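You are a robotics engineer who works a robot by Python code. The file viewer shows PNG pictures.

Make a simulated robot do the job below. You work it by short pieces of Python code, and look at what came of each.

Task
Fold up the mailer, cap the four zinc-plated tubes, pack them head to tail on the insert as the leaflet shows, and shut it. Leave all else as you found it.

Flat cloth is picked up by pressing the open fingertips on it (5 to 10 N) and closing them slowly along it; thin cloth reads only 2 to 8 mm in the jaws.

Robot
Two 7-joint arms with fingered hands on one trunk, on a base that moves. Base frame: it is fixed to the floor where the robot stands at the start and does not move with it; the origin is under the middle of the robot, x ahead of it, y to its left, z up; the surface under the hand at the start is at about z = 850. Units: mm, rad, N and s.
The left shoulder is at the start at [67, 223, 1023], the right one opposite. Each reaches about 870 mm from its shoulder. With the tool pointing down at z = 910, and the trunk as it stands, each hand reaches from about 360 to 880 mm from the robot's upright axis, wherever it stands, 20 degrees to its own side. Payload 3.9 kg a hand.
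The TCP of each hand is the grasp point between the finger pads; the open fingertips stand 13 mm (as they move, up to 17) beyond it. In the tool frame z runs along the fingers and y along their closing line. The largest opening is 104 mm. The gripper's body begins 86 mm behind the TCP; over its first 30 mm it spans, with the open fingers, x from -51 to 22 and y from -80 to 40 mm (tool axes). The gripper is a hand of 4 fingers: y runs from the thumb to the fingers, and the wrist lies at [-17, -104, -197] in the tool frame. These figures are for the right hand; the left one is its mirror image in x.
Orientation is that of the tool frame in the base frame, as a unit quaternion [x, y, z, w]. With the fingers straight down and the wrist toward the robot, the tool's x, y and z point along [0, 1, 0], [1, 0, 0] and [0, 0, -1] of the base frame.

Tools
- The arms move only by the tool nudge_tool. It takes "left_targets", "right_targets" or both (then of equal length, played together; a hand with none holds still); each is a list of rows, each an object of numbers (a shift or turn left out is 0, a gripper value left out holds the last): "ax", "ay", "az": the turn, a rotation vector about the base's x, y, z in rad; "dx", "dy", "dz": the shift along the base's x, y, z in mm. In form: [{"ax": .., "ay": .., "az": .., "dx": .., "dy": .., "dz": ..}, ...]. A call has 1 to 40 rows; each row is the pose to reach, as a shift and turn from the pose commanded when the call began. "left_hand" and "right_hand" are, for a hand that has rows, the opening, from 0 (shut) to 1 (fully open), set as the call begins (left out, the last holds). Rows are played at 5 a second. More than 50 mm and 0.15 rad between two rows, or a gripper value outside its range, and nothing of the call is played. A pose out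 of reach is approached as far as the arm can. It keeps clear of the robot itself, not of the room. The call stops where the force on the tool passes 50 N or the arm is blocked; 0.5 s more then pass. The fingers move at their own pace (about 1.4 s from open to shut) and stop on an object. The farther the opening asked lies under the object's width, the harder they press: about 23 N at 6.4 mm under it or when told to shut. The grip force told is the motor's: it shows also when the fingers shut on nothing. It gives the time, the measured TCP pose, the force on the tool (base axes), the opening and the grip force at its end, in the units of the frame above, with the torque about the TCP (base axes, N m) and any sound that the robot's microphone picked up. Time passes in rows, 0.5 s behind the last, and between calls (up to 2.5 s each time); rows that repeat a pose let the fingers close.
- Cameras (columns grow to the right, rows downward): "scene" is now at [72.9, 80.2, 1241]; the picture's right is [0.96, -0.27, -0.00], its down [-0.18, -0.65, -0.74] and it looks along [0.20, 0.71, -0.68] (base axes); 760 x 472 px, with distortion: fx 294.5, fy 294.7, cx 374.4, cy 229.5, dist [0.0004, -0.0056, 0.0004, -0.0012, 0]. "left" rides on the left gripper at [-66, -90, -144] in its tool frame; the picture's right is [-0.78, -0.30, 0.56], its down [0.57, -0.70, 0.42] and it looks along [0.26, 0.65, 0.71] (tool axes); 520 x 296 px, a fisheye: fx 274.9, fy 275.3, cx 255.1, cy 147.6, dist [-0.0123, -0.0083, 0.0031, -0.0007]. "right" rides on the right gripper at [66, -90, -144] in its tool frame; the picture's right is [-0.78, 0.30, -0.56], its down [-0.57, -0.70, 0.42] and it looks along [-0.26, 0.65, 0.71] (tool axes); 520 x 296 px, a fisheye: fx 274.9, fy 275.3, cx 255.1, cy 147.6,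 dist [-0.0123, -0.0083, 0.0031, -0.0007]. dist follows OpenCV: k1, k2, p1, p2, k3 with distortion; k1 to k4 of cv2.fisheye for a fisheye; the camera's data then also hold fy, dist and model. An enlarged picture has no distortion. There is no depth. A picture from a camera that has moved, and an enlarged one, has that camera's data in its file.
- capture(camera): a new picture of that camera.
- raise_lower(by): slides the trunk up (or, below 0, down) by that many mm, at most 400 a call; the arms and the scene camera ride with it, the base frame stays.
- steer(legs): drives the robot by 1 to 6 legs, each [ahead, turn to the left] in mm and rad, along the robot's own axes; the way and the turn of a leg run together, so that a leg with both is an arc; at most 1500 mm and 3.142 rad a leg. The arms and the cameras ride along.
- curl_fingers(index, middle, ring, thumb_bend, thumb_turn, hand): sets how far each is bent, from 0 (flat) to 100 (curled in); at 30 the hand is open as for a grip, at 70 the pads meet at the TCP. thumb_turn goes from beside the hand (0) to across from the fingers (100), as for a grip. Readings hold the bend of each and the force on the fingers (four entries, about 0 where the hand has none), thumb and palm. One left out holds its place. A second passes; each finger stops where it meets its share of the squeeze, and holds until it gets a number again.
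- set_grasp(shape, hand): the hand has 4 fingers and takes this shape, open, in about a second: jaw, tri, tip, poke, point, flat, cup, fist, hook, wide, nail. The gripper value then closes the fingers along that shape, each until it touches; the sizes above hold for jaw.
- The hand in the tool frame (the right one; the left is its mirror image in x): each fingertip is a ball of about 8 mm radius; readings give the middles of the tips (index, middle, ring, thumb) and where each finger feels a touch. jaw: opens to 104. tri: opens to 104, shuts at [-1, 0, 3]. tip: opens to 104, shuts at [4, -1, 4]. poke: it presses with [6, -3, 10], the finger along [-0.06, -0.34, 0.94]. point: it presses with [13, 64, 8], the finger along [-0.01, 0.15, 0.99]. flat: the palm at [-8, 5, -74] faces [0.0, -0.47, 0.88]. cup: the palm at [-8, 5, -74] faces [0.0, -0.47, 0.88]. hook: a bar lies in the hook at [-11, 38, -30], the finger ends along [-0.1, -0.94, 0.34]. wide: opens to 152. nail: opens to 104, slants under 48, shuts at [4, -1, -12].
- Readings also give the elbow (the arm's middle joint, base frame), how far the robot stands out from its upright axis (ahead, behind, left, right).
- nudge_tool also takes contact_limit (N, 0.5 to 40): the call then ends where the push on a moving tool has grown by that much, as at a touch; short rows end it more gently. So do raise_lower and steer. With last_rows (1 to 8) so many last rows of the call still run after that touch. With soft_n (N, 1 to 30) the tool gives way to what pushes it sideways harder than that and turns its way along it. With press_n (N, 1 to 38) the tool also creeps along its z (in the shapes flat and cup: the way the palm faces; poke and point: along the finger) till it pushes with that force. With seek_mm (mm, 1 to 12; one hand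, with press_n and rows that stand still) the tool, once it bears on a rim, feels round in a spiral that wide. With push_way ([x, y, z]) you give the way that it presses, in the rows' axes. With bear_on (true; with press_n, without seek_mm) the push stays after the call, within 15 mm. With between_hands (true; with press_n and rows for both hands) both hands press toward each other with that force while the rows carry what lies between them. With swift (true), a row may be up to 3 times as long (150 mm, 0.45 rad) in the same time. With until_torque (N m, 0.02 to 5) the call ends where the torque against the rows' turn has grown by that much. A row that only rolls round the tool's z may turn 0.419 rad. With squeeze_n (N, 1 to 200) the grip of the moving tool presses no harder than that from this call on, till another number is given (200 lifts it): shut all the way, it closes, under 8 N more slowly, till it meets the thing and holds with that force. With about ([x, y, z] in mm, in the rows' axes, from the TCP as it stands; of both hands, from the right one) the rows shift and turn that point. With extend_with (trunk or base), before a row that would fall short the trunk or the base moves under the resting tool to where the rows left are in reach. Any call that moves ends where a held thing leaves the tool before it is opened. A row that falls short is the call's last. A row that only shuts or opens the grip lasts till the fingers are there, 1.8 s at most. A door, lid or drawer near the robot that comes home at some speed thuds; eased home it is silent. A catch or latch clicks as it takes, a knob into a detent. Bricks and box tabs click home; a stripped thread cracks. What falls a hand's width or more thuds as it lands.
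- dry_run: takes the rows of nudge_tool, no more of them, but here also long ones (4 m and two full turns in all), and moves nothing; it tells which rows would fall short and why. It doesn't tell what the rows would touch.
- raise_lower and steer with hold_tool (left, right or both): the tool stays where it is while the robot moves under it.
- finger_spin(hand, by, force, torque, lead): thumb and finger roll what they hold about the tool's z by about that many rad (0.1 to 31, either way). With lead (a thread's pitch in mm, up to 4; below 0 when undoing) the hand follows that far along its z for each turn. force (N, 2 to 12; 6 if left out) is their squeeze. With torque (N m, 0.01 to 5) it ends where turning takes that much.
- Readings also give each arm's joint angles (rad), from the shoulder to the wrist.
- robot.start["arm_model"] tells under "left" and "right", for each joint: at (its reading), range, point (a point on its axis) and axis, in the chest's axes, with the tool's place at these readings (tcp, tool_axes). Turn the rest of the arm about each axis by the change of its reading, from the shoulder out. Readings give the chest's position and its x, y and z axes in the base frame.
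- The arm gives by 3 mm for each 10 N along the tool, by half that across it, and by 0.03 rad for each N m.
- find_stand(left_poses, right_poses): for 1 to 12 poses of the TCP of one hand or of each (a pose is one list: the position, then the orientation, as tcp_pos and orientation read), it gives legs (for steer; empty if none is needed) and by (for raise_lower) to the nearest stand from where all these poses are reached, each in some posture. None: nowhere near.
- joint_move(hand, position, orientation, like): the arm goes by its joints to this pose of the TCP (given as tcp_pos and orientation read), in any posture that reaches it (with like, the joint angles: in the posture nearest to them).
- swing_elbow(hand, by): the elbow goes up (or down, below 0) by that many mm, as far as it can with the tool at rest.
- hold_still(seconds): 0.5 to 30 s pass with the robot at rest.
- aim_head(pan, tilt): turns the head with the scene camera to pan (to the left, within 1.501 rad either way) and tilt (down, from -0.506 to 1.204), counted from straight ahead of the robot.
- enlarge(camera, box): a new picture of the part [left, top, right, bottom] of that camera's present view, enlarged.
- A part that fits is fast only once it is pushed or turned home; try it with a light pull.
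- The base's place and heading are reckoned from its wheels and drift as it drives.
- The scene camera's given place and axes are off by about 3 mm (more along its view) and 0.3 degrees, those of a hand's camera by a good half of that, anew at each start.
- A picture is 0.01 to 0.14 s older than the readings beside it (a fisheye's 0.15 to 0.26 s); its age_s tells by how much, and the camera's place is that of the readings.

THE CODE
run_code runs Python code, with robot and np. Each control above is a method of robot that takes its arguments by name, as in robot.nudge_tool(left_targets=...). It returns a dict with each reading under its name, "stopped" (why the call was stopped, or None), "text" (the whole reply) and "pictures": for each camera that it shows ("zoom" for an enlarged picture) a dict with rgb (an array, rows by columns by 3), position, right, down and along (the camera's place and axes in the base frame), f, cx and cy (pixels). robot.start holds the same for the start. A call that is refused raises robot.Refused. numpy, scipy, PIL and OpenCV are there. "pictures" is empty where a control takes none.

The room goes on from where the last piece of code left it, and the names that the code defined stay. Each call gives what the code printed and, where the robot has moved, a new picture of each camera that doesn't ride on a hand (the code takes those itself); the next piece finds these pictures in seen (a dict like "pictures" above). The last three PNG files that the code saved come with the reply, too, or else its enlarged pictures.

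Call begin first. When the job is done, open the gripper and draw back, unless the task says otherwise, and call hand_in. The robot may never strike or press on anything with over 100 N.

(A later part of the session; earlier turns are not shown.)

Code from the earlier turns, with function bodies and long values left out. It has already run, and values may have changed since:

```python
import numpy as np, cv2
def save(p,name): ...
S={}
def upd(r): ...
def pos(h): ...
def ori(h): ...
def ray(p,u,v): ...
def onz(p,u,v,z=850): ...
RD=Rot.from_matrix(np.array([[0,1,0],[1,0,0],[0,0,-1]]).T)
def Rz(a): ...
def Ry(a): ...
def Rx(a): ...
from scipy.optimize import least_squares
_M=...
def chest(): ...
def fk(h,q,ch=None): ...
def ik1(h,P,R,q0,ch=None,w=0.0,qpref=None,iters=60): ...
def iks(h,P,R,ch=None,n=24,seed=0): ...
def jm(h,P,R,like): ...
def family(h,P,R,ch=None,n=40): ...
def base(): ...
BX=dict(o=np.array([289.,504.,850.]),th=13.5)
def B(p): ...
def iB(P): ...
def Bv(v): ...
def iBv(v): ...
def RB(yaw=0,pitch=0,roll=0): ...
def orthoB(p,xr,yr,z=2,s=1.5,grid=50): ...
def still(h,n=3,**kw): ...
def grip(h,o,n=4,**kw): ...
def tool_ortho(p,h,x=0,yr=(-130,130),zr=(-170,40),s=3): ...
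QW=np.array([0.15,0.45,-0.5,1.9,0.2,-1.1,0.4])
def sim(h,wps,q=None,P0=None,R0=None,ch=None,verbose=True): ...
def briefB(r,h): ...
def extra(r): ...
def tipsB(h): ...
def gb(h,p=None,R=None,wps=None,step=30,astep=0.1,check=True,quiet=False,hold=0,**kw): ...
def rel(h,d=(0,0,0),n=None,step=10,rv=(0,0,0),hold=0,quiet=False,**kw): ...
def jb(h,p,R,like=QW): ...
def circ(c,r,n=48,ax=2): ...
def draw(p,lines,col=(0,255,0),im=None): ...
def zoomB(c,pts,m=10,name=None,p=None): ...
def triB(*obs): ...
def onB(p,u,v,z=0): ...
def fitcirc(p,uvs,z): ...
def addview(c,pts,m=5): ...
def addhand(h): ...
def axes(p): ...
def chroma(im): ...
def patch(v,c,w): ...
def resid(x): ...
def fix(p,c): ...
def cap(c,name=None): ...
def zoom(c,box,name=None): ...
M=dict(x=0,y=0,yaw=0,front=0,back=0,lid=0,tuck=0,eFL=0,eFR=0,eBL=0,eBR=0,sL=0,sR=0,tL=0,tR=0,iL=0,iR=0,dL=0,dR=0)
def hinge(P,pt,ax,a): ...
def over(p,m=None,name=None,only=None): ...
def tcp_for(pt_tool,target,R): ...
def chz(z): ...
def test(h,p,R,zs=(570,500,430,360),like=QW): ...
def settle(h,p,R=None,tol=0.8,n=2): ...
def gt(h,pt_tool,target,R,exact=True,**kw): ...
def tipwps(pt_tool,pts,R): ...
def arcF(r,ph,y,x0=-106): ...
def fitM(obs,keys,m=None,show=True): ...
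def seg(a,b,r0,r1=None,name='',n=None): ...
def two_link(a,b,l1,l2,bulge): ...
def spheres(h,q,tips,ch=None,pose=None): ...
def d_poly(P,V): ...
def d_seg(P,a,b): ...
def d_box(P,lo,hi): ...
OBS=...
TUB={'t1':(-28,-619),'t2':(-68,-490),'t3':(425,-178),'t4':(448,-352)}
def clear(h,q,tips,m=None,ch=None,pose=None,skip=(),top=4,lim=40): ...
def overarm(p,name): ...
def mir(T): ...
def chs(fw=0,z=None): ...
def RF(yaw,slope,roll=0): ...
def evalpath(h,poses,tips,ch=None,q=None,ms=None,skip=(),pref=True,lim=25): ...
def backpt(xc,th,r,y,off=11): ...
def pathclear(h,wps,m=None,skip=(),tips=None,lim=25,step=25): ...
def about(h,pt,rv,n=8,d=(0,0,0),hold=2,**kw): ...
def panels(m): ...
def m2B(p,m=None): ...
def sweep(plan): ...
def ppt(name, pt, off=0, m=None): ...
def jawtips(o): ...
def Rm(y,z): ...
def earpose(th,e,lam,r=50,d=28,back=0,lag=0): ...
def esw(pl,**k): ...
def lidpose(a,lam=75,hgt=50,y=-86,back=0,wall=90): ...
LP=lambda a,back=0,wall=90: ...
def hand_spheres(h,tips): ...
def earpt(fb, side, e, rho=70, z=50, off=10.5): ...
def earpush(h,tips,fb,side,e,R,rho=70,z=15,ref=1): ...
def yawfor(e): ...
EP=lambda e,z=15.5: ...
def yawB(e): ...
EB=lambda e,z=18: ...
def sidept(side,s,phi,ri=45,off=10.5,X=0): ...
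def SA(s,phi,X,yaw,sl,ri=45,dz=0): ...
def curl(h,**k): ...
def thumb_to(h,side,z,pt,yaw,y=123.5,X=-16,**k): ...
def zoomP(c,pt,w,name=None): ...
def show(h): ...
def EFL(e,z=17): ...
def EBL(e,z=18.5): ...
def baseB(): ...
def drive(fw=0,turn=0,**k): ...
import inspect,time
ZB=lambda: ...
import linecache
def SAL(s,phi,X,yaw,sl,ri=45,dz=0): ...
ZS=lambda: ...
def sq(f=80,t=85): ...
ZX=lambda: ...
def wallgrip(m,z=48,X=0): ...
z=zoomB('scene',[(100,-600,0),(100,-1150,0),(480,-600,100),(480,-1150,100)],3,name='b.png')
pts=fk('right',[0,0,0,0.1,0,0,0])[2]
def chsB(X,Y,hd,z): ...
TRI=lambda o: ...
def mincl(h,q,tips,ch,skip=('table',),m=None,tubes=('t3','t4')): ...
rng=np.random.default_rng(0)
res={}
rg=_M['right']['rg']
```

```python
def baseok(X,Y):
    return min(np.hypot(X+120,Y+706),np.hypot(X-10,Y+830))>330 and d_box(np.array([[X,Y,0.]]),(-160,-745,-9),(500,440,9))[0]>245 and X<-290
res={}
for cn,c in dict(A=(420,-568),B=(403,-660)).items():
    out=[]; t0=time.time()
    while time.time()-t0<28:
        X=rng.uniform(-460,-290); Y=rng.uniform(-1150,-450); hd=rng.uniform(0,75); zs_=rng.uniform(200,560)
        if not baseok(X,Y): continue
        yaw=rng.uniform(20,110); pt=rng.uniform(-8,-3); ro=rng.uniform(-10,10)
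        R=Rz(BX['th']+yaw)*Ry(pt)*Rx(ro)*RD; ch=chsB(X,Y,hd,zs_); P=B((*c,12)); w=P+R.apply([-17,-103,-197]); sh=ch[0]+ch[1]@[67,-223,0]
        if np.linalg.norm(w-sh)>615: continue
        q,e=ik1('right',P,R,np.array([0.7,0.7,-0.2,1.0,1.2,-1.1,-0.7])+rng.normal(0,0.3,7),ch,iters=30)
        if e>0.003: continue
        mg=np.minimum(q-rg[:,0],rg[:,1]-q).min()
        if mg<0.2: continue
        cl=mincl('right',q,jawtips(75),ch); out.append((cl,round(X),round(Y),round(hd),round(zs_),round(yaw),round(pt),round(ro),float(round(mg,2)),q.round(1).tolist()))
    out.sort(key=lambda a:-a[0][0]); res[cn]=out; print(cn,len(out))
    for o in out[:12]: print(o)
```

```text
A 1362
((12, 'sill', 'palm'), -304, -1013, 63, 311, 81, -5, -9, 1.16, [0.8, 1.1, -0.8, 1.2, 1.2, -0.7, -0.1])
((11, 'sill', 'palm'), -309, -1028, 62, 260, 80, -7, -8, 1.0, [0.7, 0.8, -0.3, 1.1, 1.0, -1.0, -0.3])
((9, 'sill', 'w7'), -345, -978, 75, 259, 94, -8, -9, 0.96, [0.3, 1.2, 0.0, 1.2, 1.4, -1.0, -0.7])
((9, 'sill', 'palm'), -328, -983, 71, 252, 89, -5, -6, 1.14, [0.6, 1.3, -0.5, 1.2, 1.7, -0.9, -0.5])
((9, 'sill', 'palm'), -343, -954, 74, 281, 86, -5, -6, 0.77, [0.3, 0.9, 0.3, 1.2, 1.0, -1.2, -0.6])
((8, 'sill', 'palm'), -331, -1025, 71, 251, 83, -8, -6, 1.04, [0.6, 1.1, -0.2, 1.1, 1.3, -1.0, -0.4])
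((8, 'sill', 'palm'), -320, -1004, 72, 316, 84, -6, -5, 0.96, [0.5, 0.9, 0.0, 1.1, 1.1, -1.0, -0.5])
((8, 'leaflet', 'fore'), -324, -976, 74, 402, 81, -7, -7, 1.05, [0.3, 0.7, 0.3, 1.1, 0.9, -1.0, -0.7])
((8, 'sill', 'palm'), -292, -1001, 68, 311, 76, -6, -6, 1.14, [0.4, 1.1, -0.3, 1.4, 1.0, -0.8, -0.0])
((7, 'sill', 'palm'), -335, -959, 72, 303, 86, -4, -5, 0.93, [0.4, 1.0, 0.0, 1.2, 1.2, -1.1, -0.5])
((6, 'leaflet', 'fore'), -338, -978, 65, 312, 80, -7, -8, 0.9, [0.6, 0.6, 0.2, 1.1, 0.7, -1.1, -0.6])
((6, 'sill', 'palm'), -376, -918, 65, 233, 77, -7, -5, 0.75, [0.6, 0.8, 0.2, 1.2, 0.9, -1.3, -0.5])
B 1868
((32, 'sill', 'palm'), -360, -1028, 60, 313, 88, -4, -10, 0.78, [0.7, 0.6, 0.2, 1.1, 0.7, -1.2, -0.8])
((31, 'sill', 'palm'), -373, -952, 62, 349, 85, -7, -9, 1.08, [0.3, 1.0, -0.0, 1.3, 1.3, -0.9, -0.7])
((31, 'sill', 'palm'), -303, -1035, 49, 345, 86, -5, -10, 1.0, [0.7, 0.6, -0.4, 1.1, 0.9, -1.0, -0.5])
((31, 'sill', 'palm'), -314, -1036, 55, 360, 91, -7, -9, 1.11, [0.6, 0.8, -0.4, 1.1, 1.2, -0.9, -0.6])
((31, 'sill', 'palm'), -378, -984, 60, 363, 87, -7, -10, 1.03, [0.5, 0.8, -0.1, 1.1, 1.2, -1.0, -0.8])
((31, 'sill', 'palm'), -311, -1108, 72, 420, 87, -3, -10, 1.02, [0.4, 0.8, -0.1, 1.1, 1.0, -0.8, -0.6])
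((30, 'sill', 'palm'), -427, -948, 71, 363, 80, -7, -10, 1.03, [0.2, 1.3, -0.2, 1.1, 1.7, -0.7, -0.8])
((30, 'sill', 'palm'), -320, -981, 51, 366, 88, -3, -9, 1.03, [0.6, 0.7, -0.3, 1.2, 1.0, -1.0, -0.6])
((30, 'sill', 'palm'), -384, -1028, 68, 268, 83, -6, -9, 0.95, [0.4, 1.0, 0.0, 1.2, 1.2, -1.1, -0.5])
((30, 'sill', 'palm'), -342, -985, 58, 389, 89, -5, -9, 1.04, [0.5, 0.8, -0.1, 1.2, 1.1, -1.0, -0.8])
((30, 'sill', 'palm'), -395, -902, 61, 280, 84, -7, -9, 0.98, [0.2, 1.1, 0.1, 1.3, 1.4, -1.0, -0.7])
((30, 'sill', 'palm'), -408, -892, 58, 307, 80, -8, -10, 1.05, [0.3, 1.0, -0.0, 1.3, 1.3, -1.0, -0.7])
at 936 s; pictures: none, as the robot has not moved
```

```python
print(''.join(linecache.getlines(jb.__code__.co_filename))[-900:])
print(np.round(S['left_joint angles'],2),np.round(S['right_joint angles'],2))
for st in [(-400,-200,30,560),(-390,-200,30,520),(-380,-200,25,560)]:
    ch=chsB(*st); print(st)
    evalpath('right',[(np.array([*TUB['t4'],zz]),RB(yw,-5,0)) for zz,yw in[(169,10),(300,10),(470,10)]]+[(np.array([*TUB['t3'],zz]),RB(20,-5,0)) for zz in(169,470)],TRI(88),ch,q=[0.9,0.5,-0.5,0.9,0.5,-1.1,0],ms=[M]*5,skip=('t3','t4'),lim=50)
```

```text
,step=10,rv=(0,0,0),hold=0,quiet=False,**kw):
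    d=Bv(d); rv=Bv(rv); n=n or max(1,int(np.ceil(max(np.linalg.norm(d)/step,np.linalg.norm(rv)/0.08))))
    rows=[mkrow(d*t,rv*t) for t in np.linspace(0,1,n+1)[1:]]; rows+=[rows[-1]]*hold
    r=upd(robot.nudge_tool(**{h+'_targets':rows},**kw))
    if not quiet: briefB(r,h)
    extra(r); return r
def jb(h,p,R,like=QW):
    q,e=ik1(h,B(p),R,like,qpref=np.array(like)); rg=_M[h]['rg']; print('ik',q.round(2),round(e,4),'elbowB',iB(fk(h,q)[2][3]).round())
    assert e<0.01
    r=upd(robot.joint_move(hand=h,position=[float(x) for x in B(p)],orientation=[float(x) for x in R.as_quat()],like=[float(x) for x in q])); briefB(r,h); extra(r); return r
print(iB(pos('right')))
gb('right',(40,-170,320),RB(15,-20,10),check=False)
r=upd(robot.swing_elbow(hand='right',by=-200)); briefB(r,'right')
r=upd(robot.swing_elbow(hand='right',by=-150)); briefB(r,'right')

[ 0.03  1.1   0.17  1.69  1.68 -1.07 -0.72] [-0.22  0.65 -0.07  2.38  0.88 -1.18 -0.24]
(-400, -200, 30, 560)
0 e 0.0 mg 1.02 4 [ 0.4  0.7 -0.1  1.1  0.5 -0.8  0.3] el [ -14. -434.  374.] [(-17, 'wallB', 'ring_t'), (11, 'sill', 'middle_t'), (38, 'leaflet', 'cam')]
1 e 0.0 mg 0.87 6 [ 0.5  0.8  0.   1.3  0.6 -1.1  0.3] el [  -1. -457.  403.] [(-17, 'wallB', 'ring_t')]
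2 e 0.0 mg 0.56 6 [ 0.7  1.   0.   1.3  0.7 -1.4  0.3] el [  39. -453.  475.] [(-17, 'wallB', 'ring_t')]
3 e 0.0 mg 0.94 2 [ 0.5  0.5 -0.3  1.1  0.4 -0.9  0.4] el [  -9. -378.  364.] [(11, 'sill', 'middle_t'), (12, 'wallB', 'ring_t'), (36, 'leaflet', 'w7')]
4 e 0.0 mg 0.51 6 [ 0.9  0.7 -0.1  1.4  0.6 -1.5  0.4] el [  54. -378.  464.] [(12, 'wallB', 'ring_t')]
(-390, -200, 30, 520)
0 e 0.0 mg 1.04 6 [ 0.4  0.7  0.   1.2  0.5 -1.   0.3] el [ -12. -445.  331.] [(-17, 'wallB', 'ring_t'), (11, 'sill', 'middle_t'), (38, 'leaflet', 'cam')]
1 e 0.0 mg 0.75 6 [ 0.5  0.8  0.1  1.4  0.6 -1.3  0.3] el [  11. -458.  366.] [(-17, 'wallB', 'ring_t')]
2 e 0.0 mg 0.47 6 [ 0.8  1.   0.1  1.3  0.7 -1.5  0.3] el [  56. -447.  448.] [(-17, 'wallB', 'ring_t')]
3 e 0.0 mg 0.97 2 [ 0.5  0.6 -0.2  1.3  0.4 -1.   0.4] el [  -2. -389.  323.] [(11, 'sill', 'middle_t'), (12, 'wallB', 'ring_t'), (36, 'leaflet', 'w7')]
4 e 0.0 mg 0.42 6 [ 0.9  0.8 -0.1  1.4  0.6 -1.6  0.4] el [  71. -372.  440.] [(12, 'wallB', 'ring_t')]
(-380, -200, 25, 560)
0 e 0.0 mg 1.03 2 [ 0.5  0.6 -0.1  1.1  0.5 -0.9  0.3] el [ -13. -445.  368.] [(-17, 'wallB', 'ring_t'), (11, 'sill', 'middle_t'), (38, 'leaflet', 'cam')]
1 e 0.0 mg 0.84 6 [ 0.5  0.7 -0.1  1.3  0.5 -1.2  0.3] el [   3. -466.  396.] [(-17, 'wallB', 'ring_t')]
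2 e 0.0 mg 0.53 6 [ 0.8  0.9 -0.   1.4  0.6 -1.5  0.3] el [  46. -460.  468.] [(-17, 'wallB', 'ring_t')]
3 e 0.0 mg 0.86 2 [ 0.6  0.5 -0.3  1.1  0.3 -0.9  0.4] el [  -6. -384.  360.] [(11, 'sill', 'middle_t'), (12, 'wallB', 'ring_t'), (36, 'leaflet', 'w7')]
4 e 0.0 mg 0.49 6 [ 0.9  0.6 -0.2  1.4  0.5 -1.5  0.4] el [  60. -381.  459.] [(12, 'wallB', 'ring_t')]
at 936 s; pictures: none, as the robot has not moved
```

```python
def relB(a,l,z):
    X,Y,hd=baseB(); return np.array([X,Y,0])+Rz(hd).apply([a,l,z])
def travel(h,a=470,l=250,dz=-150,pt=-25,yaw=10):
    s=1 if h=='left' else -1; z=iB(chest()[0])[2]+dz; return relB(a,s*l,z),RB(baseB()[2]-s*yaw,pt,0)
upd(robot.set_grasp(shape='jaw',hand='right'))
for h in('left','right'):
    p,R=travel(h,500,250 if h=='left' else 230); pathclear(h,[(p,R)],M,lim=60)
```

```text
path left margin 0.02 err 0.134 q [-0.2  1.   0.   2.5  0.5 -1.   0.7] [(30, 'wallL', 'w7')]
  path right margin 0.02 err 0.108 q [-0.   0.3 -0.1  2.5  0.2 -1.4  0.2] []
at 937 s; pictures: scene
```

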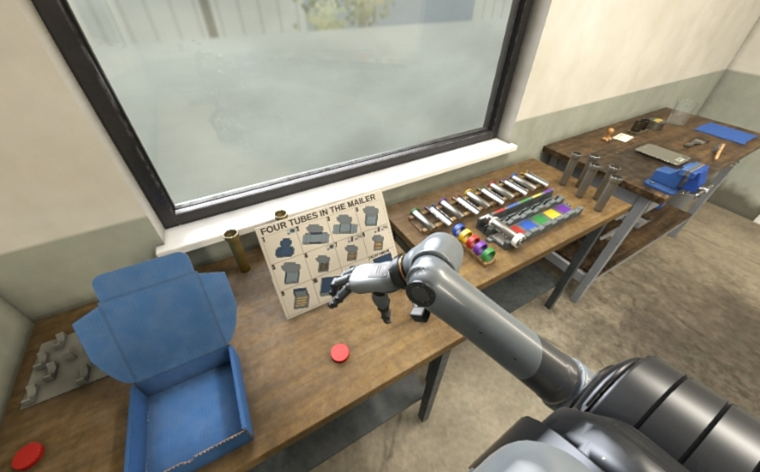

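```python
for h in('left','right'):
    p,R=travel(h,530,230,-175,-3,12); w=[(p+[30,0,-30],R),(p,R)]; pathclear(h,w,M,lim=60)
```

```text
path left margin 0.18 err 0.0 q [ 0.3  1.2 -0.3  2.3  0.9 -1.3  0.7] [(35, 'wallL', 'w7')]
  path right margin 0.14 err 0.0 q [ 0.3  0.7 -0.1  2.3  0.6 -1.7  0.4] []
at 937 s; pictures: none, as the robot has not moved
```

```python
for h in('left','right'):
    p,R=travel(h,545,230,-175,-3,12); gb(h,wps=[(p+[20,0,-30],R),(p,R)],step=30)
drive(165,0); drive(0,26)
upd(robot.aim_head(pan=-0.6,tilt=0.6))
print(iB(pos('left')).round(),iB(pos('right')).round(),iB(S['left_elbow']).round(),iB(S['right_elbow']).round())
z=zoomB('scene',[(400,-130,0),(400,-420,0),(510,-130,260),(510,-420,260)],3,name='b.png')
```

```text
left t=942.0 stop=None B=[-40.5  51.  410.1] F=[-0.5  0.4  0. ] T=[-0.04  0.02 -0.05] open=52.0 grip=0.1 ff=[0.0, 0.0, 0.0, 0.0, 0.0, 0.1]
   elbowB=[-426.  268.  469.] j=[ 0.36  1.11 -0.29  2.28  0.85 -1.35  0.68]
right t=944.5 stop=None B=[ -12.1 -409.6  409.7] F=[0.2 1.3 1.1] T=[ 0.01 -0.02 -0.01] open=96.9 grip=0.0 ff=[0.0, 0.1, 0.1, 0.1, 0.0, 0.0]
   elbowB=[-356. -589.  380.] j=[ 0.33  0.66 -0.13  2.25  0.61 -1.65  0.42]
drive 165 0 None [-406.6 -206.5    3.4]
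drive 0 26 None [-413.8 -207.8   29.9]
[-53. 267. 411.] [ 173. -133.  411.] [-493.  292.  475.] [ -52. -448.  376.]
at 951 s; pictures: scene, b.png
```

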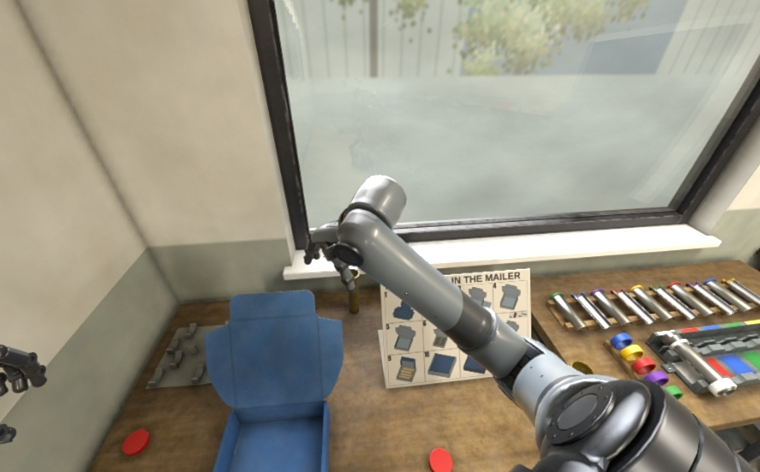

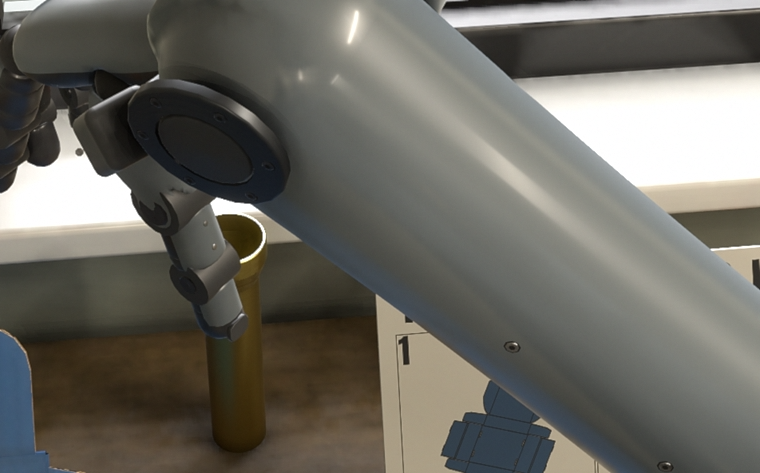

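```python
p=seen['scene']; print('frame',onB(p,450,240,150).round(),onB(p,320,250,150).round(),'sill front',onB(p,450,258,150).round())
OBS['wallB']=lambda P:np.minimum(d_box(P,(505,-2000,-900),(900,900,150)),np.minimum(d_box(P,(505,20,0),(900,900,1500)),590-P[:,0]))
h='right'; upd(robot.set_grasp(shape='tri',hand=h)); grip(h,0.85,n=3)
w=[((340,-220,330),RB(20,-5,0))]; pathclear(h,w,M,lim=60); gb(h,wps=w,step=30,hold=2)
pr1=cap('right'); 
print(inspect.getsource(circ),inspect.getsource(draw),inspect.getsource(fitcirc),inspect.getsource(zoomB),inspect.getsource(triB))
save(pr1,'a.png')
```

```text
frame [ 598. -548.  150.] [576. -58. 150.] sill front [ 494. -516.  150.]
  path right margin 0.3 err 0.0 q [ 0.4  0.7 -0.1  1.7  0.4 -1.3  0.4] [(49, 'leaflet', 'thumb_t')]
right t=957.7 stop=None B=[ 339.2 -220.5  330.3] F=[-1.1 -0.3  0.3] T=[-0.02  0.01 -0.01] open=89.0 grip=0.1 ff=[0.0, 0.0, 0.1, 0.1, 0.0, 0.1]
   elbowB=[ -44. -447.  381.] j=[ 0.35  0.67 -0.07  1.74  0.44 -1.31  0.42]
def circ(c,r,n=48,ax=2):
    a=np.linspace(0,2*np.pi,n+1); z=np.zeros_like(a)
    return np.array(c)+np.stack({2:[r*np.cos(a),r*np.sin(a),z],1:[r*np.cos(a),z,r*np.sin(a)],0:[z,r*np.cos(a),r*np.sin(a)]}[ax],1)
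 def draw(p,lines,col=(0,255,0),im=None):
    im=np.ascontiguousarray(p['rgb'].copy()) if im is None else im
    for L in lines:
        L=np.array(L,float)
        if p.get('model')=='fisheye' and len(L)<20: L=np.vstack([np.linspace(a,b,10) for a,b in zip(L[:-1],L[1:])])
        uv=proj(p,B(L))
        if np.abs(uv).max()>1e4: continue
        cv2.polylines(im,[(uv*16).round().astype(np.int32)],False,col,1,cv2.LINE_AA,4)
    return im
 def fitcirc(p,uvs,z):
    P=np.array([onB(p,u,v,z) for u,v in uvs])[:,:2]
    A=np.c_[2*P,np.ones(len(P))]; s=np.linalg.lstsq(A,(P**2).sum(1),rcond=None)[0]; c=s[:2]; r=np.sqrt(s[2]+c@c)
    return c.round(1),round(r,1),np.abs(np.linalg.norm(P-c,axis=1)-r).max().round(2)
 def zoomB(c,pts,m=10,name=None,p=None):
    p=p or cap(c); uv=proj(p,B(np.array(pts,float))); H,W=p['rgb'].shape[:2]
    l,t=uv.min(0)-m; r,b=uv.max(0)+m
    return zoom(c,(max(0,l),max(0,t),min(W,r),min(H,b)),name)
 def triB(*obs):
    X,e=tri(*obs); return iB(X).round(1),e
at 958 s; pictures: scene, a.png
```

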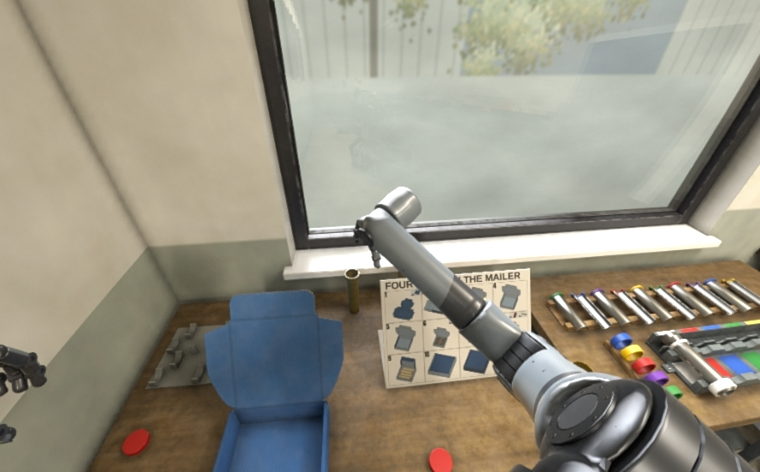

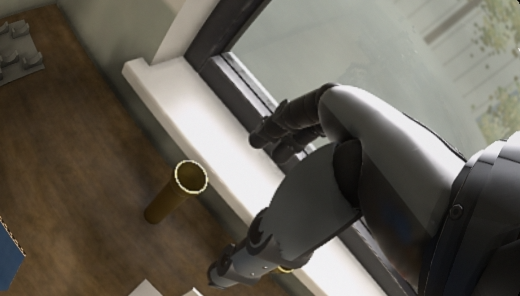

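```python
def tubelines(t,top=175): return [circ((*t,top),23.25),circ((*t,0),17.5)]
def tubeview(c,t,name,m=6,extra_=()):
    z=zoomB(c,np.vstack(tubelines(t)),m); save(draw(z,tubelines(t)+list(extra_)),name); return z
z1=tubeview('right',TUB['t3'],'a.png'); z2=tubeview('scene',TUB['t3'],'b.png')
```

```text
at 958 s; pictures: a.png, b.png
```

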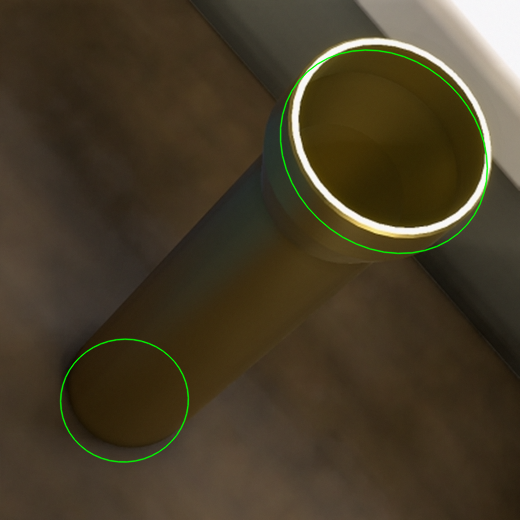

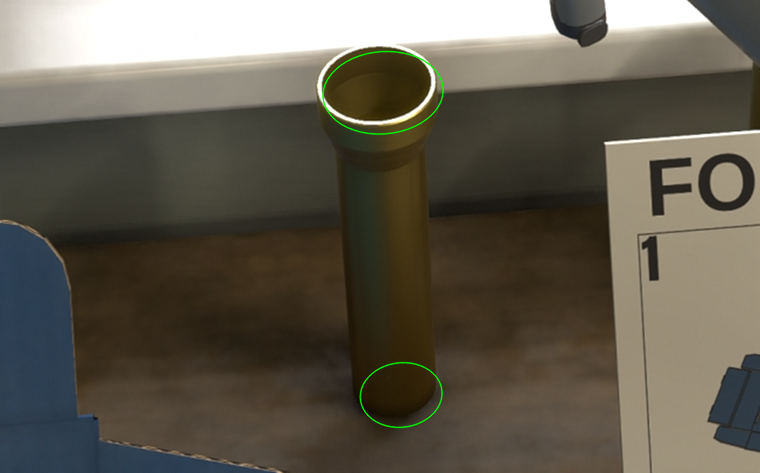

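```python
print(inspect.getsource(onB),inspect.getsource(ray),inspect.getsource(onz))
def raysB(p,uv):
    uv=np.array(uv,float); d=np.outer((uv[:,0]-p['cx'])/p['f'],p['right'])+np.outer((uv[:,1]-p['cy'])/p.get('fy',p['f']),p['down'])+np.array(p['along'])
    return iB(p['position']),np.array([iBv(x) for x in d])
def planeB(p,uv,z):
    o,d=raysB(p,uv); return o+d*((z-o[2])/d[:,2])[:,None]
def rimfit(p,t,z=175,thr=215,r0=21.3,band=7):
    im=p['rgb'].astype(float); v,u=np.nonzero(im.min(2)>thr); k=max(1,len(u)//6000); u,v=u[::k],v[::k]
    P=planeB(p,np.c_[u,v],z)[:,:2]; c=np.array(t,float); r=r0
    for b in(band,band*.7,band*.5,2.2,1.6,1.3):
        m=np.abs(np.linalg.norm(P-c,axis=1)-r)<b; Q=P[m]
        ang=((np.arctan2(*(Q-c).T[::-1])+np.pi)/(2*np.pi)*36).astype(int)%36; w=1/np.bincount(ang,minlength=36)[ang]
        s=least_squares(lambda x:np.sqrt(w)*(np.linalg.norm(Q-x[:2],axis=1)-(r0 if b>3 else x[2])),[*c,r]).x; c=s[:2]; r=s[2] if b<=3 else r0
    return c.round(1),round(r,2),len(set(ang))
print(rimfit(z1,(419,-173)),rimfit(z2,(420,-172),thr=200))
```

```text
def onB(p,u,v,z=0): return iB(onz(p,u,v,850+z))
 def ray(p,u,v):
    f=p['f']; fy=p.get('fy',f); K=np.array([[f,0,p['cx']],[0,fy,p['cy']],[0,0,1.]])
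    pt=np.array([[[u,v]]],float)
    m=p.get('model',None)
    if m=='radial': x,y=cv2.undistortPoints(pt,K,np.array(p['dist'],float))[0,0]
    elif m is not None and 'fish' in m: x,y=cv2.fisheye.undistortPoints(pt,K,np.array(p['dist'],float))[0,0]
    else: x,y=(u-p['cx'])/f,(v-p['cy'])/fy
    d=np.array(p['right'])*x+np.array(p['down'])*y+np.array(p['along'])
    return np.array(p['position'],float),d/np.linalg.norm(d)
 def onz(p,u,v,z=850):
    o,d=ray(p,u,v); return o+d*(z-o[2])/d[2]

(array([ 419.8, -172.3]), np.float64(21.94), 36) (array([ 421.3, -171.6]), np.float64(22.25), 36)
at 958 s; pictures: none, as the robot has not moved
```

```python
TUB['t3']=(420.3,-172)
R=RB(20,0,0); c=np.array([*TUB['t3'],169.])
grip(h,0.75,n=2)
w=[(c+[0,0,60],R),(c,R)]; pathclear(h,w,M,lim=40,skip=('t3',))
gb(h,*w[0],step=25,quiet=True); settle(h,*w[0]); r=gb(h,*w[1],step=8,contact_limit=3); settle(h,*w[1])
print(tipsB(h).round(1))
r=grip(h,0,n=6,squeeze_n=12); briefB(r,h); print(S[h+'_fingertips']); cap('right','a.png');
```

```text
path right margin 0.74 err 0.0 q [ 0.7  0.5 -0.3  0.8  0.5 -0.8  0.3] [(6, 'sill', 'middle_t'), (32, 'wallB', 'middle_t'), (38, 'leaflet', 'thumb_t')]
right settled [ 419.6 -172.   228.8]
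right t=964.7 stop=None B=[ 421.4 -172.3  167.7] F=[-0.7  0.6  0. ] T=[0.02 0.01 0.03] open=78.8 grip=0.1 ff=[0.1, 0.0, 0.1, 0.0, 0.0, 0.1]
   elbowB=[   2. -341.  411.] j=[ 0.7   0.48 -0.29  0.83  0.45 -0.84  0.3 ]
right settled [ 418.6 -172.4  169. ]
[[ 457.7 -146.4  164.9]
 [ 466.  -166.2  164.5]
 [ 422.4 -203.   222.9]
 [ 373.5 -189.4  166.6]]
right t=969.2 stop=None B=[ 418.6 -172.1  169. ] F=[ 0.4 -0.3  0.1] T=[ 0.03 -0.02  0.  ] open=37.2 grip=12.1 ff=[6.8, 6.1, 0.0, 0.0, 12.0, 0.1]
   elbowB=[   1. -340.  414.] j=[ 0.71  0.48 -0.29  0.82  0.45 -0.84  0.3 ]
[[8.6, 24.7, 4.8], [-10.4, 25.7, 3.7], [-30.1, -5.2, -65.0], [-0.4, -31.3, 2.7]]
at 969 s; pictures: scene, a.png
```

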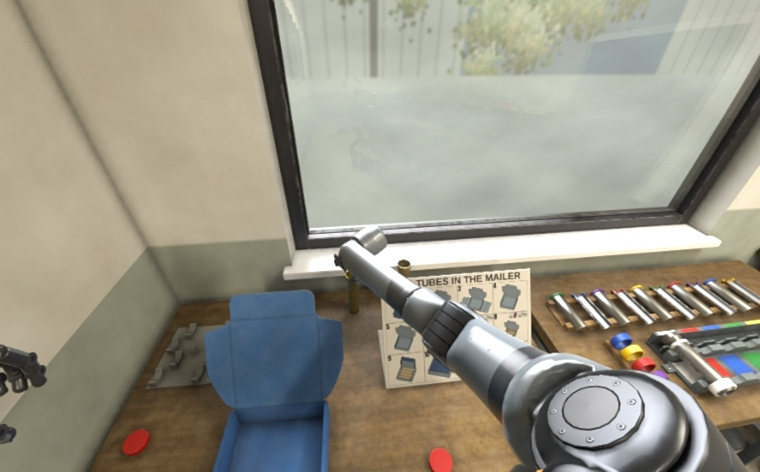

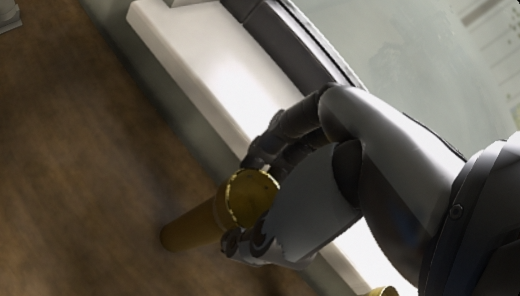

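```python
r=rel(h,(0,0,25),step=8,hold=2)
R2=RB(45,0,0)
w=[((400,-190,330),R),((380,-200,465),R),((255,-290,465),R2),((80,-290,185),R2)]
pathclear(h,w,M,lim=50,skip=('t3',))
```

```text
right t=970.6 stop=None B=[ 422.8 -171.7  192.1] F=[ 1.1 -0.6 -2.5] T=[ 0.01 -0.02  0.01] open=37.2 grip=11.9 ff=[6.7, 5.7, 0.1, 0.1, 11.8, 0.0]
   elbowB=[   3. -347.  415.] j=[ 0.7   0.51 -0.27  0.9   0.45 -0.91  0.3 ]
  path right margin 0.16 err 0.0 q [-0.5  0.3  0.   2.3  0.5 -1.2 -0.2] []
at 971 s; pictures: scene
```

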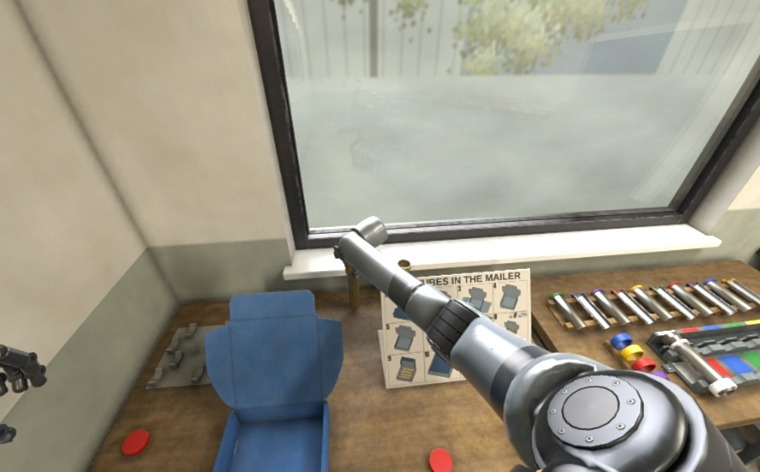

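```python
w[-1]=((85,-280,190),R2)
r=gb(h,wps=w[:2],step=20,quiet=True); r=gb(h,wps=w[2:],step=18,hold=2)
def setdown(h,zc=169,op=0.8,up=60):
    z=iB(pos(h))[2]
    if z>zc+8: rel(h,(0,0,zc+7-z),step=6,quiet=True,hold=1)
    r=rel(h,(0,0,-12),step=1.5,contact_limit=2.5,hold=1); 
    if not r['stopped'] and iBv(S[h+'_ft_force'])[2]<-0.8: raise RuntimeError('no contact')
    p=iB(pos(h)); r=grip(h,op,n=6); rel(h,(0,0,up),step=12,quiet=True); return p
p=setdown(h); print(p); TUB['t3']=tuple(p[:2].round(1))
```

```text
right t=980.2 stop=None B=[  85.  -279.5  189.9] F=[ 0.5 -0.7 -3.8] T=[0.04 0.   0.  ] open=37.4 grip=12.0 ff=[6.7, 6.1, 0.0, 0.0, 11.2, 0.0]
   elbowB=[-287. -523.  343.] j=[-0.49  0.43  0.    2.33  0.49 -1.14 -0.12]
right t=982.9 stop=stopped in row 6 (right hand): the force on the tool changed by as much as was asked; the commanded pose now lies on the row's line, as far along as the tool got B=[  84.5 -279.5  170.1] F=[ 0.5  0.1 -0.7] T=[ 0.01  0.03 -0.03] open=37.8 grip=12.5 ff=[6.2, 7.3, 0.0, 0.0, 12.0, 0.0]
   elbowB=[-290. -523.  340.] j=[-0.5   0.42 -0.02  2.28  0.48 -1.09 -0.13]
  >> stopped in row 6 (right hand): the force on the tool changed by as much as was asked; the commanded pose now lies on the row's line, as far along as the tool got
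[  84.511 -279.469  170.1  ]
at 987 s; pictures: scene
```

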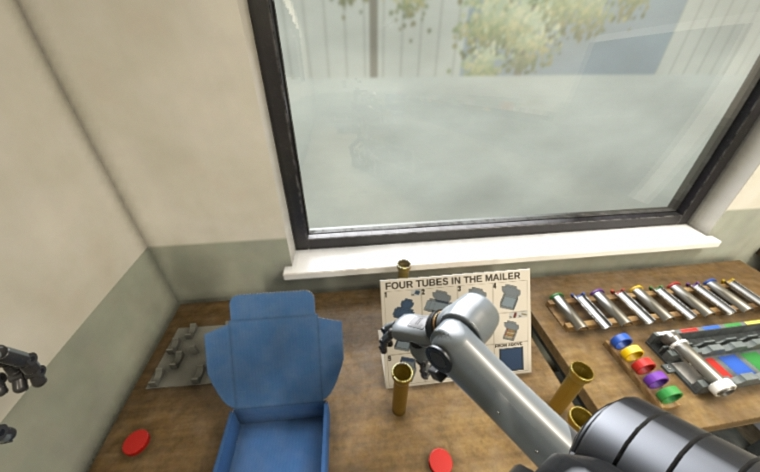

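```python
z2=tubeview('scene',TUB['t4'],'b.png'); print(rimfit(z2,(452,-349),thr=200))
w=[((170,-290,400),R2),((330,-380,400),RB(20,-5,0)),((375,-400,330),RB(20,-5,0))]; pathclear(h,w,M,lim=60); gb(h,wps=w,step=30,hold=2)
pr2=cap('right','c.png'); z1=tubeview('right',TUB['t4'],'a.png'); print(rimfit(z1,(452,-349)))
```

```text
(array([ 453.4, -344. ]), np.float64(22.7), 34)
  path right margin 0.07 err 0.0 q [ 0.2  0.8  0.3  1.6  0.7 -1.3  0. ] [(57, 'leaflet', 'thumb_t')]
  sim: margin (0.07, 4) err 0.0 q [ 0.23  0.78  0.29  1.58  0.7  -1.26  0.02] elbowB [ -61. -498.  397.]
Traceback (most recent call last):
  File "code178", line 2, in <module>
    w=[((170,-290,400),R2),((330,-380,400),RB(20,-5,0)),((375,-400,330),RB(20,-5,0))]; pathclear(h,w,M,lim=60); gb(h,wps=w,step=30,hold=2)
                                                                                                                ~~^^^^^^^^^^^^^^^^^^^^^^^^
  File "code22", line 23, in gb
    if m<0.1 or e>0.01: sim(h,wps); raise RuntimeError('poor reach')
                                    ^^^^^^^^^^^^^^^^^^^^^^^^^^^^^^^^
RuntimeError: poor reach
at 987 s; pictures: b.png
```

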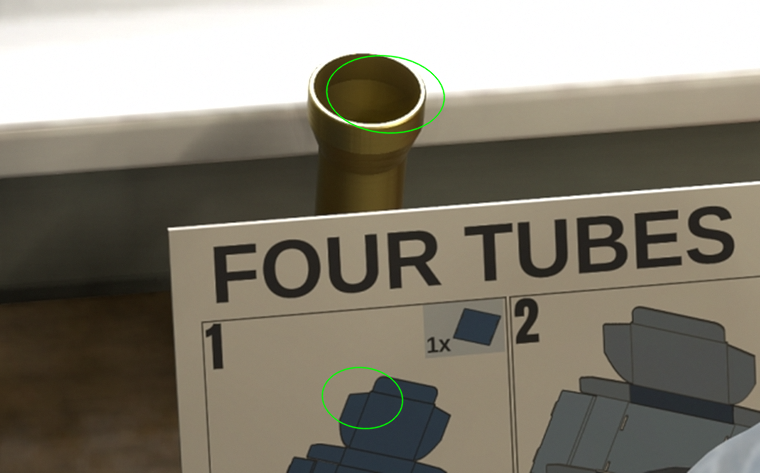

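```python
w=[((140,-275,255),R2),((230,-290,350),R2),((330,-380,370),RB(20,-5,0)),((375,-400,330),RB(20,-5,0))]; pathclear(h,w,M,lim=60); gb(h,wps=w,step=30,hold=2)
TUB['t4']=(453,-344)
pr2=cap('right','c.png'); z1=tubeview('right',TUB['t4'],'a.png'); print(rimfit(z1,(453,-344)))
```

```text
path right margin 0.13 err 0.0 q [ 0.2  0.8  0.3  1.6  0.7 -1.3  0. ] [(53, 't3', 'thumb_t'), (57, 'leaflet', 'thumb_t')]
right t=990.6 stop=None B=[ 377.8 -400.1  328.3] F=[-0.2  1.   0.7] T=[ 0.01 -0.    0.01] open=84.2 grip=0.1 ff=[0.1, 0.0, 0.0, 0.0, 0.0, 0.1]
   elbowB=[ -58. -493.  397.] j=[ 0.24  0.77  0.29  1.56  0.69 -1.26  0.01]
(array([ 454.2, -344.1]), np.float64(22.42), 36)
at 991 s; pictures: scene, c.png, a.png
```

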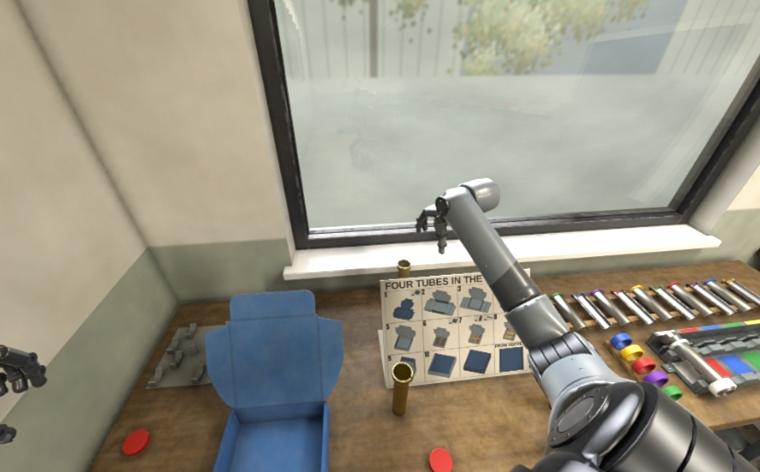

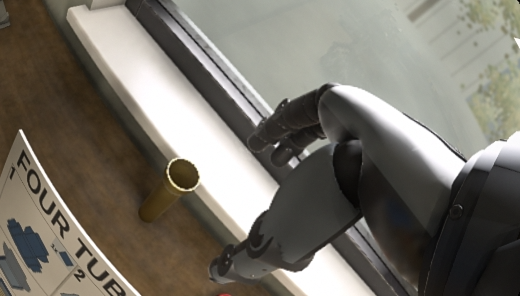

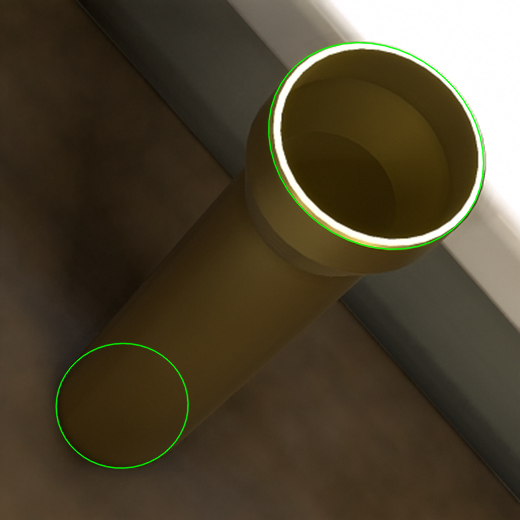

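```python
TUB['t4']=(453.7,-344)
w=[((365,-560,340),RB(-5,-5,0))]; pathclear(h,w,M,lim=60); gb(h,wps=w,step=30,hold=3)
pc1=cap('right','a.png')
w=[((350,-660,340),RB(-10,-5,0))]; pathclear(h,w,M,lim=60); gb(h,wps=w,step=30,hold=3)
pc2=cap('right','b.png')
```

```text
path right margin 0.74 err 0.0 q [ 0.1  0.8  0.5  1.5  0.5 -1.3  0.2] [(57, 'leaflet', 'thumb_t')]
right t=992.5 stop=None B=[ 360.3 -559.3  339.9] F=[1.6 0.  0.7] T=[-0.02  0.    0.03] open=84.2 grip=0.1 ff=[0.0, 0.1, 0.0, 0.0, 0.1, 0.0]
   elbowB=[ -88. -530.  399.] j=[ 0.09  0.82  0.52  1.53  0.55 -1.27  0.21]
  path right margin 0.75 err 0.0 q [ 0.1  0.9  0.6  1.4  0.6 -1.2  0.1] [(58, 'leaflet', 'thumb_t')]
right t=994.1 stop=None B=[ 351.7 -659.6  341.8] F=[-0.1  0.  -0.5] T=[-0.04 -0.02 -0.01] open=84.2 grip=0.0 ff=[0.0, 0.0, 0.0, 0.0, 0.0, 0.0]
   elbowB=[ -87. -549.  422.] j=[ 0.06  0.9   0.64  1.35  0.62 -1.22  0.1 ]
at 994 s; pictures: scene, a.png, b.png
```

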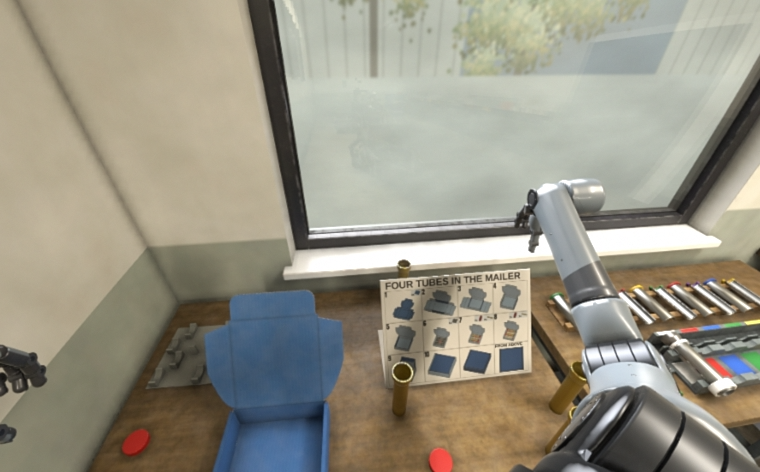

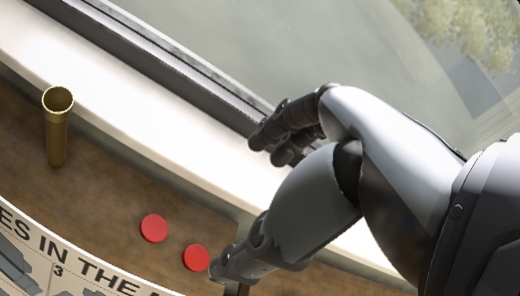

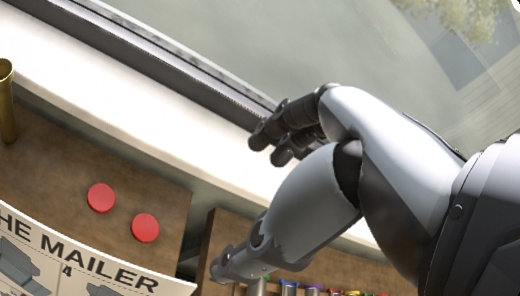

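```python
print('A',onB(pc1,153,227,15).round(1),onB(pc2,101,197,15).round(1)); print('B',onB(pc1,197,256.5,15).round(1),onB(pc2,145,226.5,15).round(1))
print('leafTR',onB(pc2,196,284,263).round(), 'table RR',onB(pc2,192,193,0).round(), 'table2 RL',onB(pc2,214,208,0).round())
zz=zoom('right',(40,100,240,296),'a.png')
def capl(c): return [circ((*c,16),26),circ((*c,0),26)]
cA=onB(pc2,101,197,15)[:2]; cB=onB(pc2,145,226.5,15)[:2]
save(draw(zz,capl(cA)+capl(cB)+[[(468,-300,150),(468,-900,150)],[(468,-300,105),(468,-900,105)],[(295,-252,263),(299,-672,263),(150,-674,0)]]),'a.png')
```

```text
A [ 435.7 -559.3   15. ] [ 434.1 -561.6   15. ]
B [ 421.2 -654.5   15. ] [ 418.8 -652.4   15. ]
leafTR [ 302. -666.  263.] table RR [ 530. -725.    0.] table2 RL [ 518. -779.    0.]
at 994 s; pictures: a.png
```

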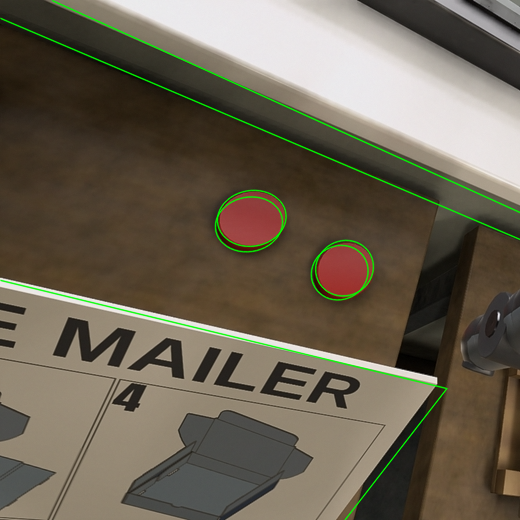

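```python
CAP={'A':(435,-560.5),'B':(420,-653.4),'c1':(-35,-354),'L':(68,350)}
OBS['sill']=lambda P:d_box(P+np.outer(P[:,1]*0.03,[1,0,0]),(470,-1700,108),(600,50,150))
OBS['wallB']=lambda P:np.minimum(d_box(P+np.outer(P[:,1]*0.03,[1,0,0]),(507,-2000,-900),(900,900,150)),np.minimum(d_box(P,(505,20,0),(900,900,1500)),585-P[:,0]))
OBS['leaflet']=lambda P:np.minimum(d_poly(P,np.array([(150,-250,0),(155,-670,0),(302,-668,263),(295,-248,263.)])),d_box(P,(150,-670,0),(345,-250,3)))-2
R=RB(15,0,0); c=np.array([*TUB['t4'],170.5])
grip(h,0.72,n=1)
w=[((400,-480,330),RB(10,-3,0)),(c+[0,0,110],R),(c+[0,0,55],R),(c,R)]; pathclear(h,w,M,lim=40,skip=('t4',))
gb(h,wps=w[:3],step=25,quiet=True,hold=1); settle(h,*w[2]); r=gb(h,*w[3],step=6,contact_limit=2.5)
if not r['stopped']:
    settle(h,*w[3]); print(tipsB(h).round(1))
    r=grip(h,0,n=6,squeeze_n=12); briefB(r,h); print(S[h+'_fingertips']); cap('right','a.png');
```

```text
path right margin 0.65 err 0.0 q [ 0.7  0.6 -0.   0.7  0.6 -0.8 -0. ] [(9, 'sill', 'index_t'), (16, 'wallB', 'middle_t')]
right settled [ 456.2 -345.6  225.5]
right t=1003.1 stop=None B=[ 452.8 -344.7  171.5] F=[-0.5 -0.2  0. ] T=[-0.03 -0.02  0.  ] open=76.8 grip=0.1 ff=[0.0, 0.0, 0.0, 0.0, 0.0, 0.1]
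   elbowB=[  14. -389.  427.] j=[ 0.66  0.63 -0.02  0.7   0.58 -0.83 -0.03]
right settled [ 453.8 -343.7  169.8]
[[ 494.3 -321.   165.2]
 [ 501.  -342.2  165.8]
 [ 454.6 -374.1  223.7]
 [ 408.7 -355.7  166.2]]
right t=1006.2 stop=None B=[ 453.8 -343.9  169.6] F=[-0.8  0.6  0.4] T=[0.04 0.01 0.  ] open=38.2 grip=11.8 ff=[5.6, 6.6, 0.0, 0.0, 11.8, 0.0]
   elbowB=[  13. -388.  431.] j=[ 0.68  0.63 -0.02  0.68  0.6  -0.82 -0.05]
[[9.1, 24.9, 4.5], [-10.9, 23.5, 3.4], [-30.0, -7.7, -61.4], [0.3, -31.7, 3.4]]
at 1006 s; pictures: scene, a.png
```

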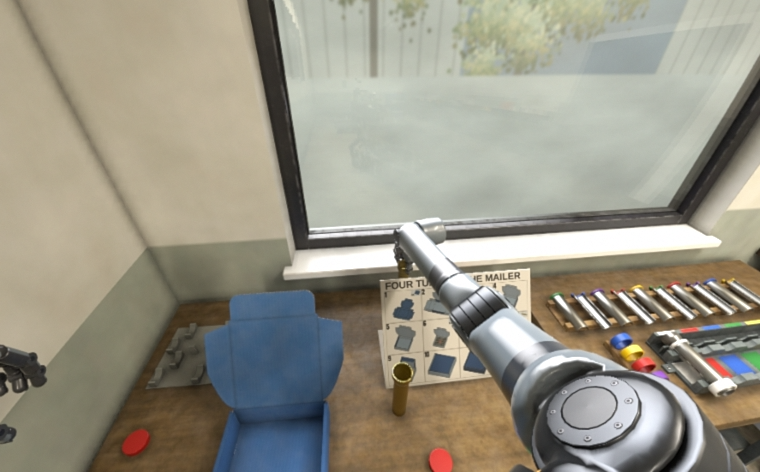

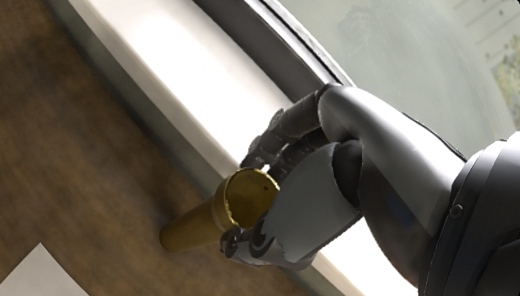

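```python
r=rel(h,(-8,0,20),step=6,hold=1)
R2=RB(50,0,0)
w=[((425,-344,250),R),((400,-350,465),R),((260,-430,465),R2),((90,-440,190),R2)]
b=pathclear(h,w,M,lim=60,skip=('t4',))
r=gb(h,wps=w[:2],step=20,quiet=True); r=gb(h,wps=w[2:],step=18,hold=2)
p=setdown(h,170); print(p); TUB['t4']=tuple(p[:2].round(1))
```

```text
right t=1007.4 stop=None B=[ 444.9 -343.9  189.7] F=[-0.1 -0.7 -2. ] T=[ 0.01  0.01 -0.04] open=37.6 grip=12.0 ff=[5.6, 6.4, 0.1, 0.0, 11.6, 0.0]
   elbowB=[  -1. -407.  415.] j=[ 0.58  0.64  0.01  0.87  0.56 -0.92  0.01]
  path right margin 0.12 err 0.0 q [-0.4  0.2  0.6  2.2  0.9 -1.5 -0.8] [(50, 'sill', 'index_t')]
right t=1017.0 stop=None B=[  89.7 -442.1  187.9] F=[-0.4 -0.4 -3.2] T=[-0.02 -0.03  0.02] open=36.6 grip=12.6 ff=[5.4, 7.1, 0.1, 0.0, 11.9, 0.1]
   elbowB=[-319. -523.  349.] j=[-0.57  0.33  0.53  2.21  1.   -1.32 -0.7 ]
right t=1019.7 stop=stopped in row 7 (right hand): the force on the tool changed by as much as was asked; the commanded pose now lies on the row's line, as far along as the tool got B=[  87.7 -442.   170.5] F=[-0.4 -0.2 -2.4] T=[ 0.01 -0.02  0.01] open=35.9 grip=11.9 ff=[5.6, 7.1, 0.1, 0.0, 12.3, 0.0]
   elbowB=[-317. -518.  346.] j=[-0.56  0.32  0.5   2.17  0.99 -1.28 -0.73]
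  >> stopped in row 7 (right hand): the force on the tool changed by as much as was asked; the commanded pose now lies on the row's line, as far along as the tool got
[  87.671 -441.99   170.5  ]
at 1023 s; pictures: scene
```

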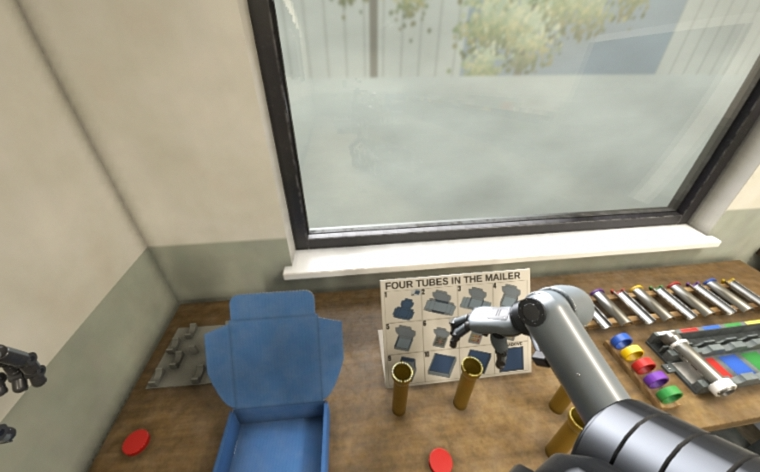

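```python
w=[((150,-440,260),R2),((230,-440,380),RB(40,-3,0))]; pathclear('right',w,M,lim=50); gb('right',wps=w,step=30,quiet=True)
h='left'; upd(robot.set_grasp(shape='tri',hand=h)); grip(h,0.75,n=2)
RL=RB(20,0,0); c=np.array([*CAP['L'],14.])
w=[((20,300,300),RL),(c+[-10,-10,90],RL)]; pathclear(h,w+[(c,RL)],M,lim=60,skip=('capL',))
gb(h,wps=w,step=30,hold=3)
upd(robot.aim_head(pan=0.3,tilt=0.8))
def capview(c,t,name,m=8,z0=0):
    L=[circ((*t,16+z0),26),circ((*t,z0),26)]; z=zoomB(c,np.vstack(L),m); save(draw(z,L),name); return z
z1=capview('left',CAP['L'],'a.png'); z2=capview('scene',CAP['L'],'b.png')
```

```text
path right margin 0.27 err 0.0 q [-0.1  0.7  0.7  2.   1.1 -1.6 -0.3] []
  path left margin 0.29 err 0.001 q [ 0.7  0.4 -0.9  0.6  0.8 -0.4  0.2] [(1, 'table', 'thumb_t'), (27, 'wallL', 'palm')]
left t=1030.9 stop=None B=[ 56.1 338.6 101.9] F=[-0.6 -0.3 -0.3] T=[-0.01  0.01  0.03] open=79.0 grip=0.0 ff=[0.0, 0.1, 0.0, 0.0, 0.0, 0.0]
   elbowB=[-370.  226.  388.] j=[ 0.55  0.6  -0.75  1.19  0.56 -0.72  0.46]
at 1033 s; pictures: scene, a.png, b.png
```

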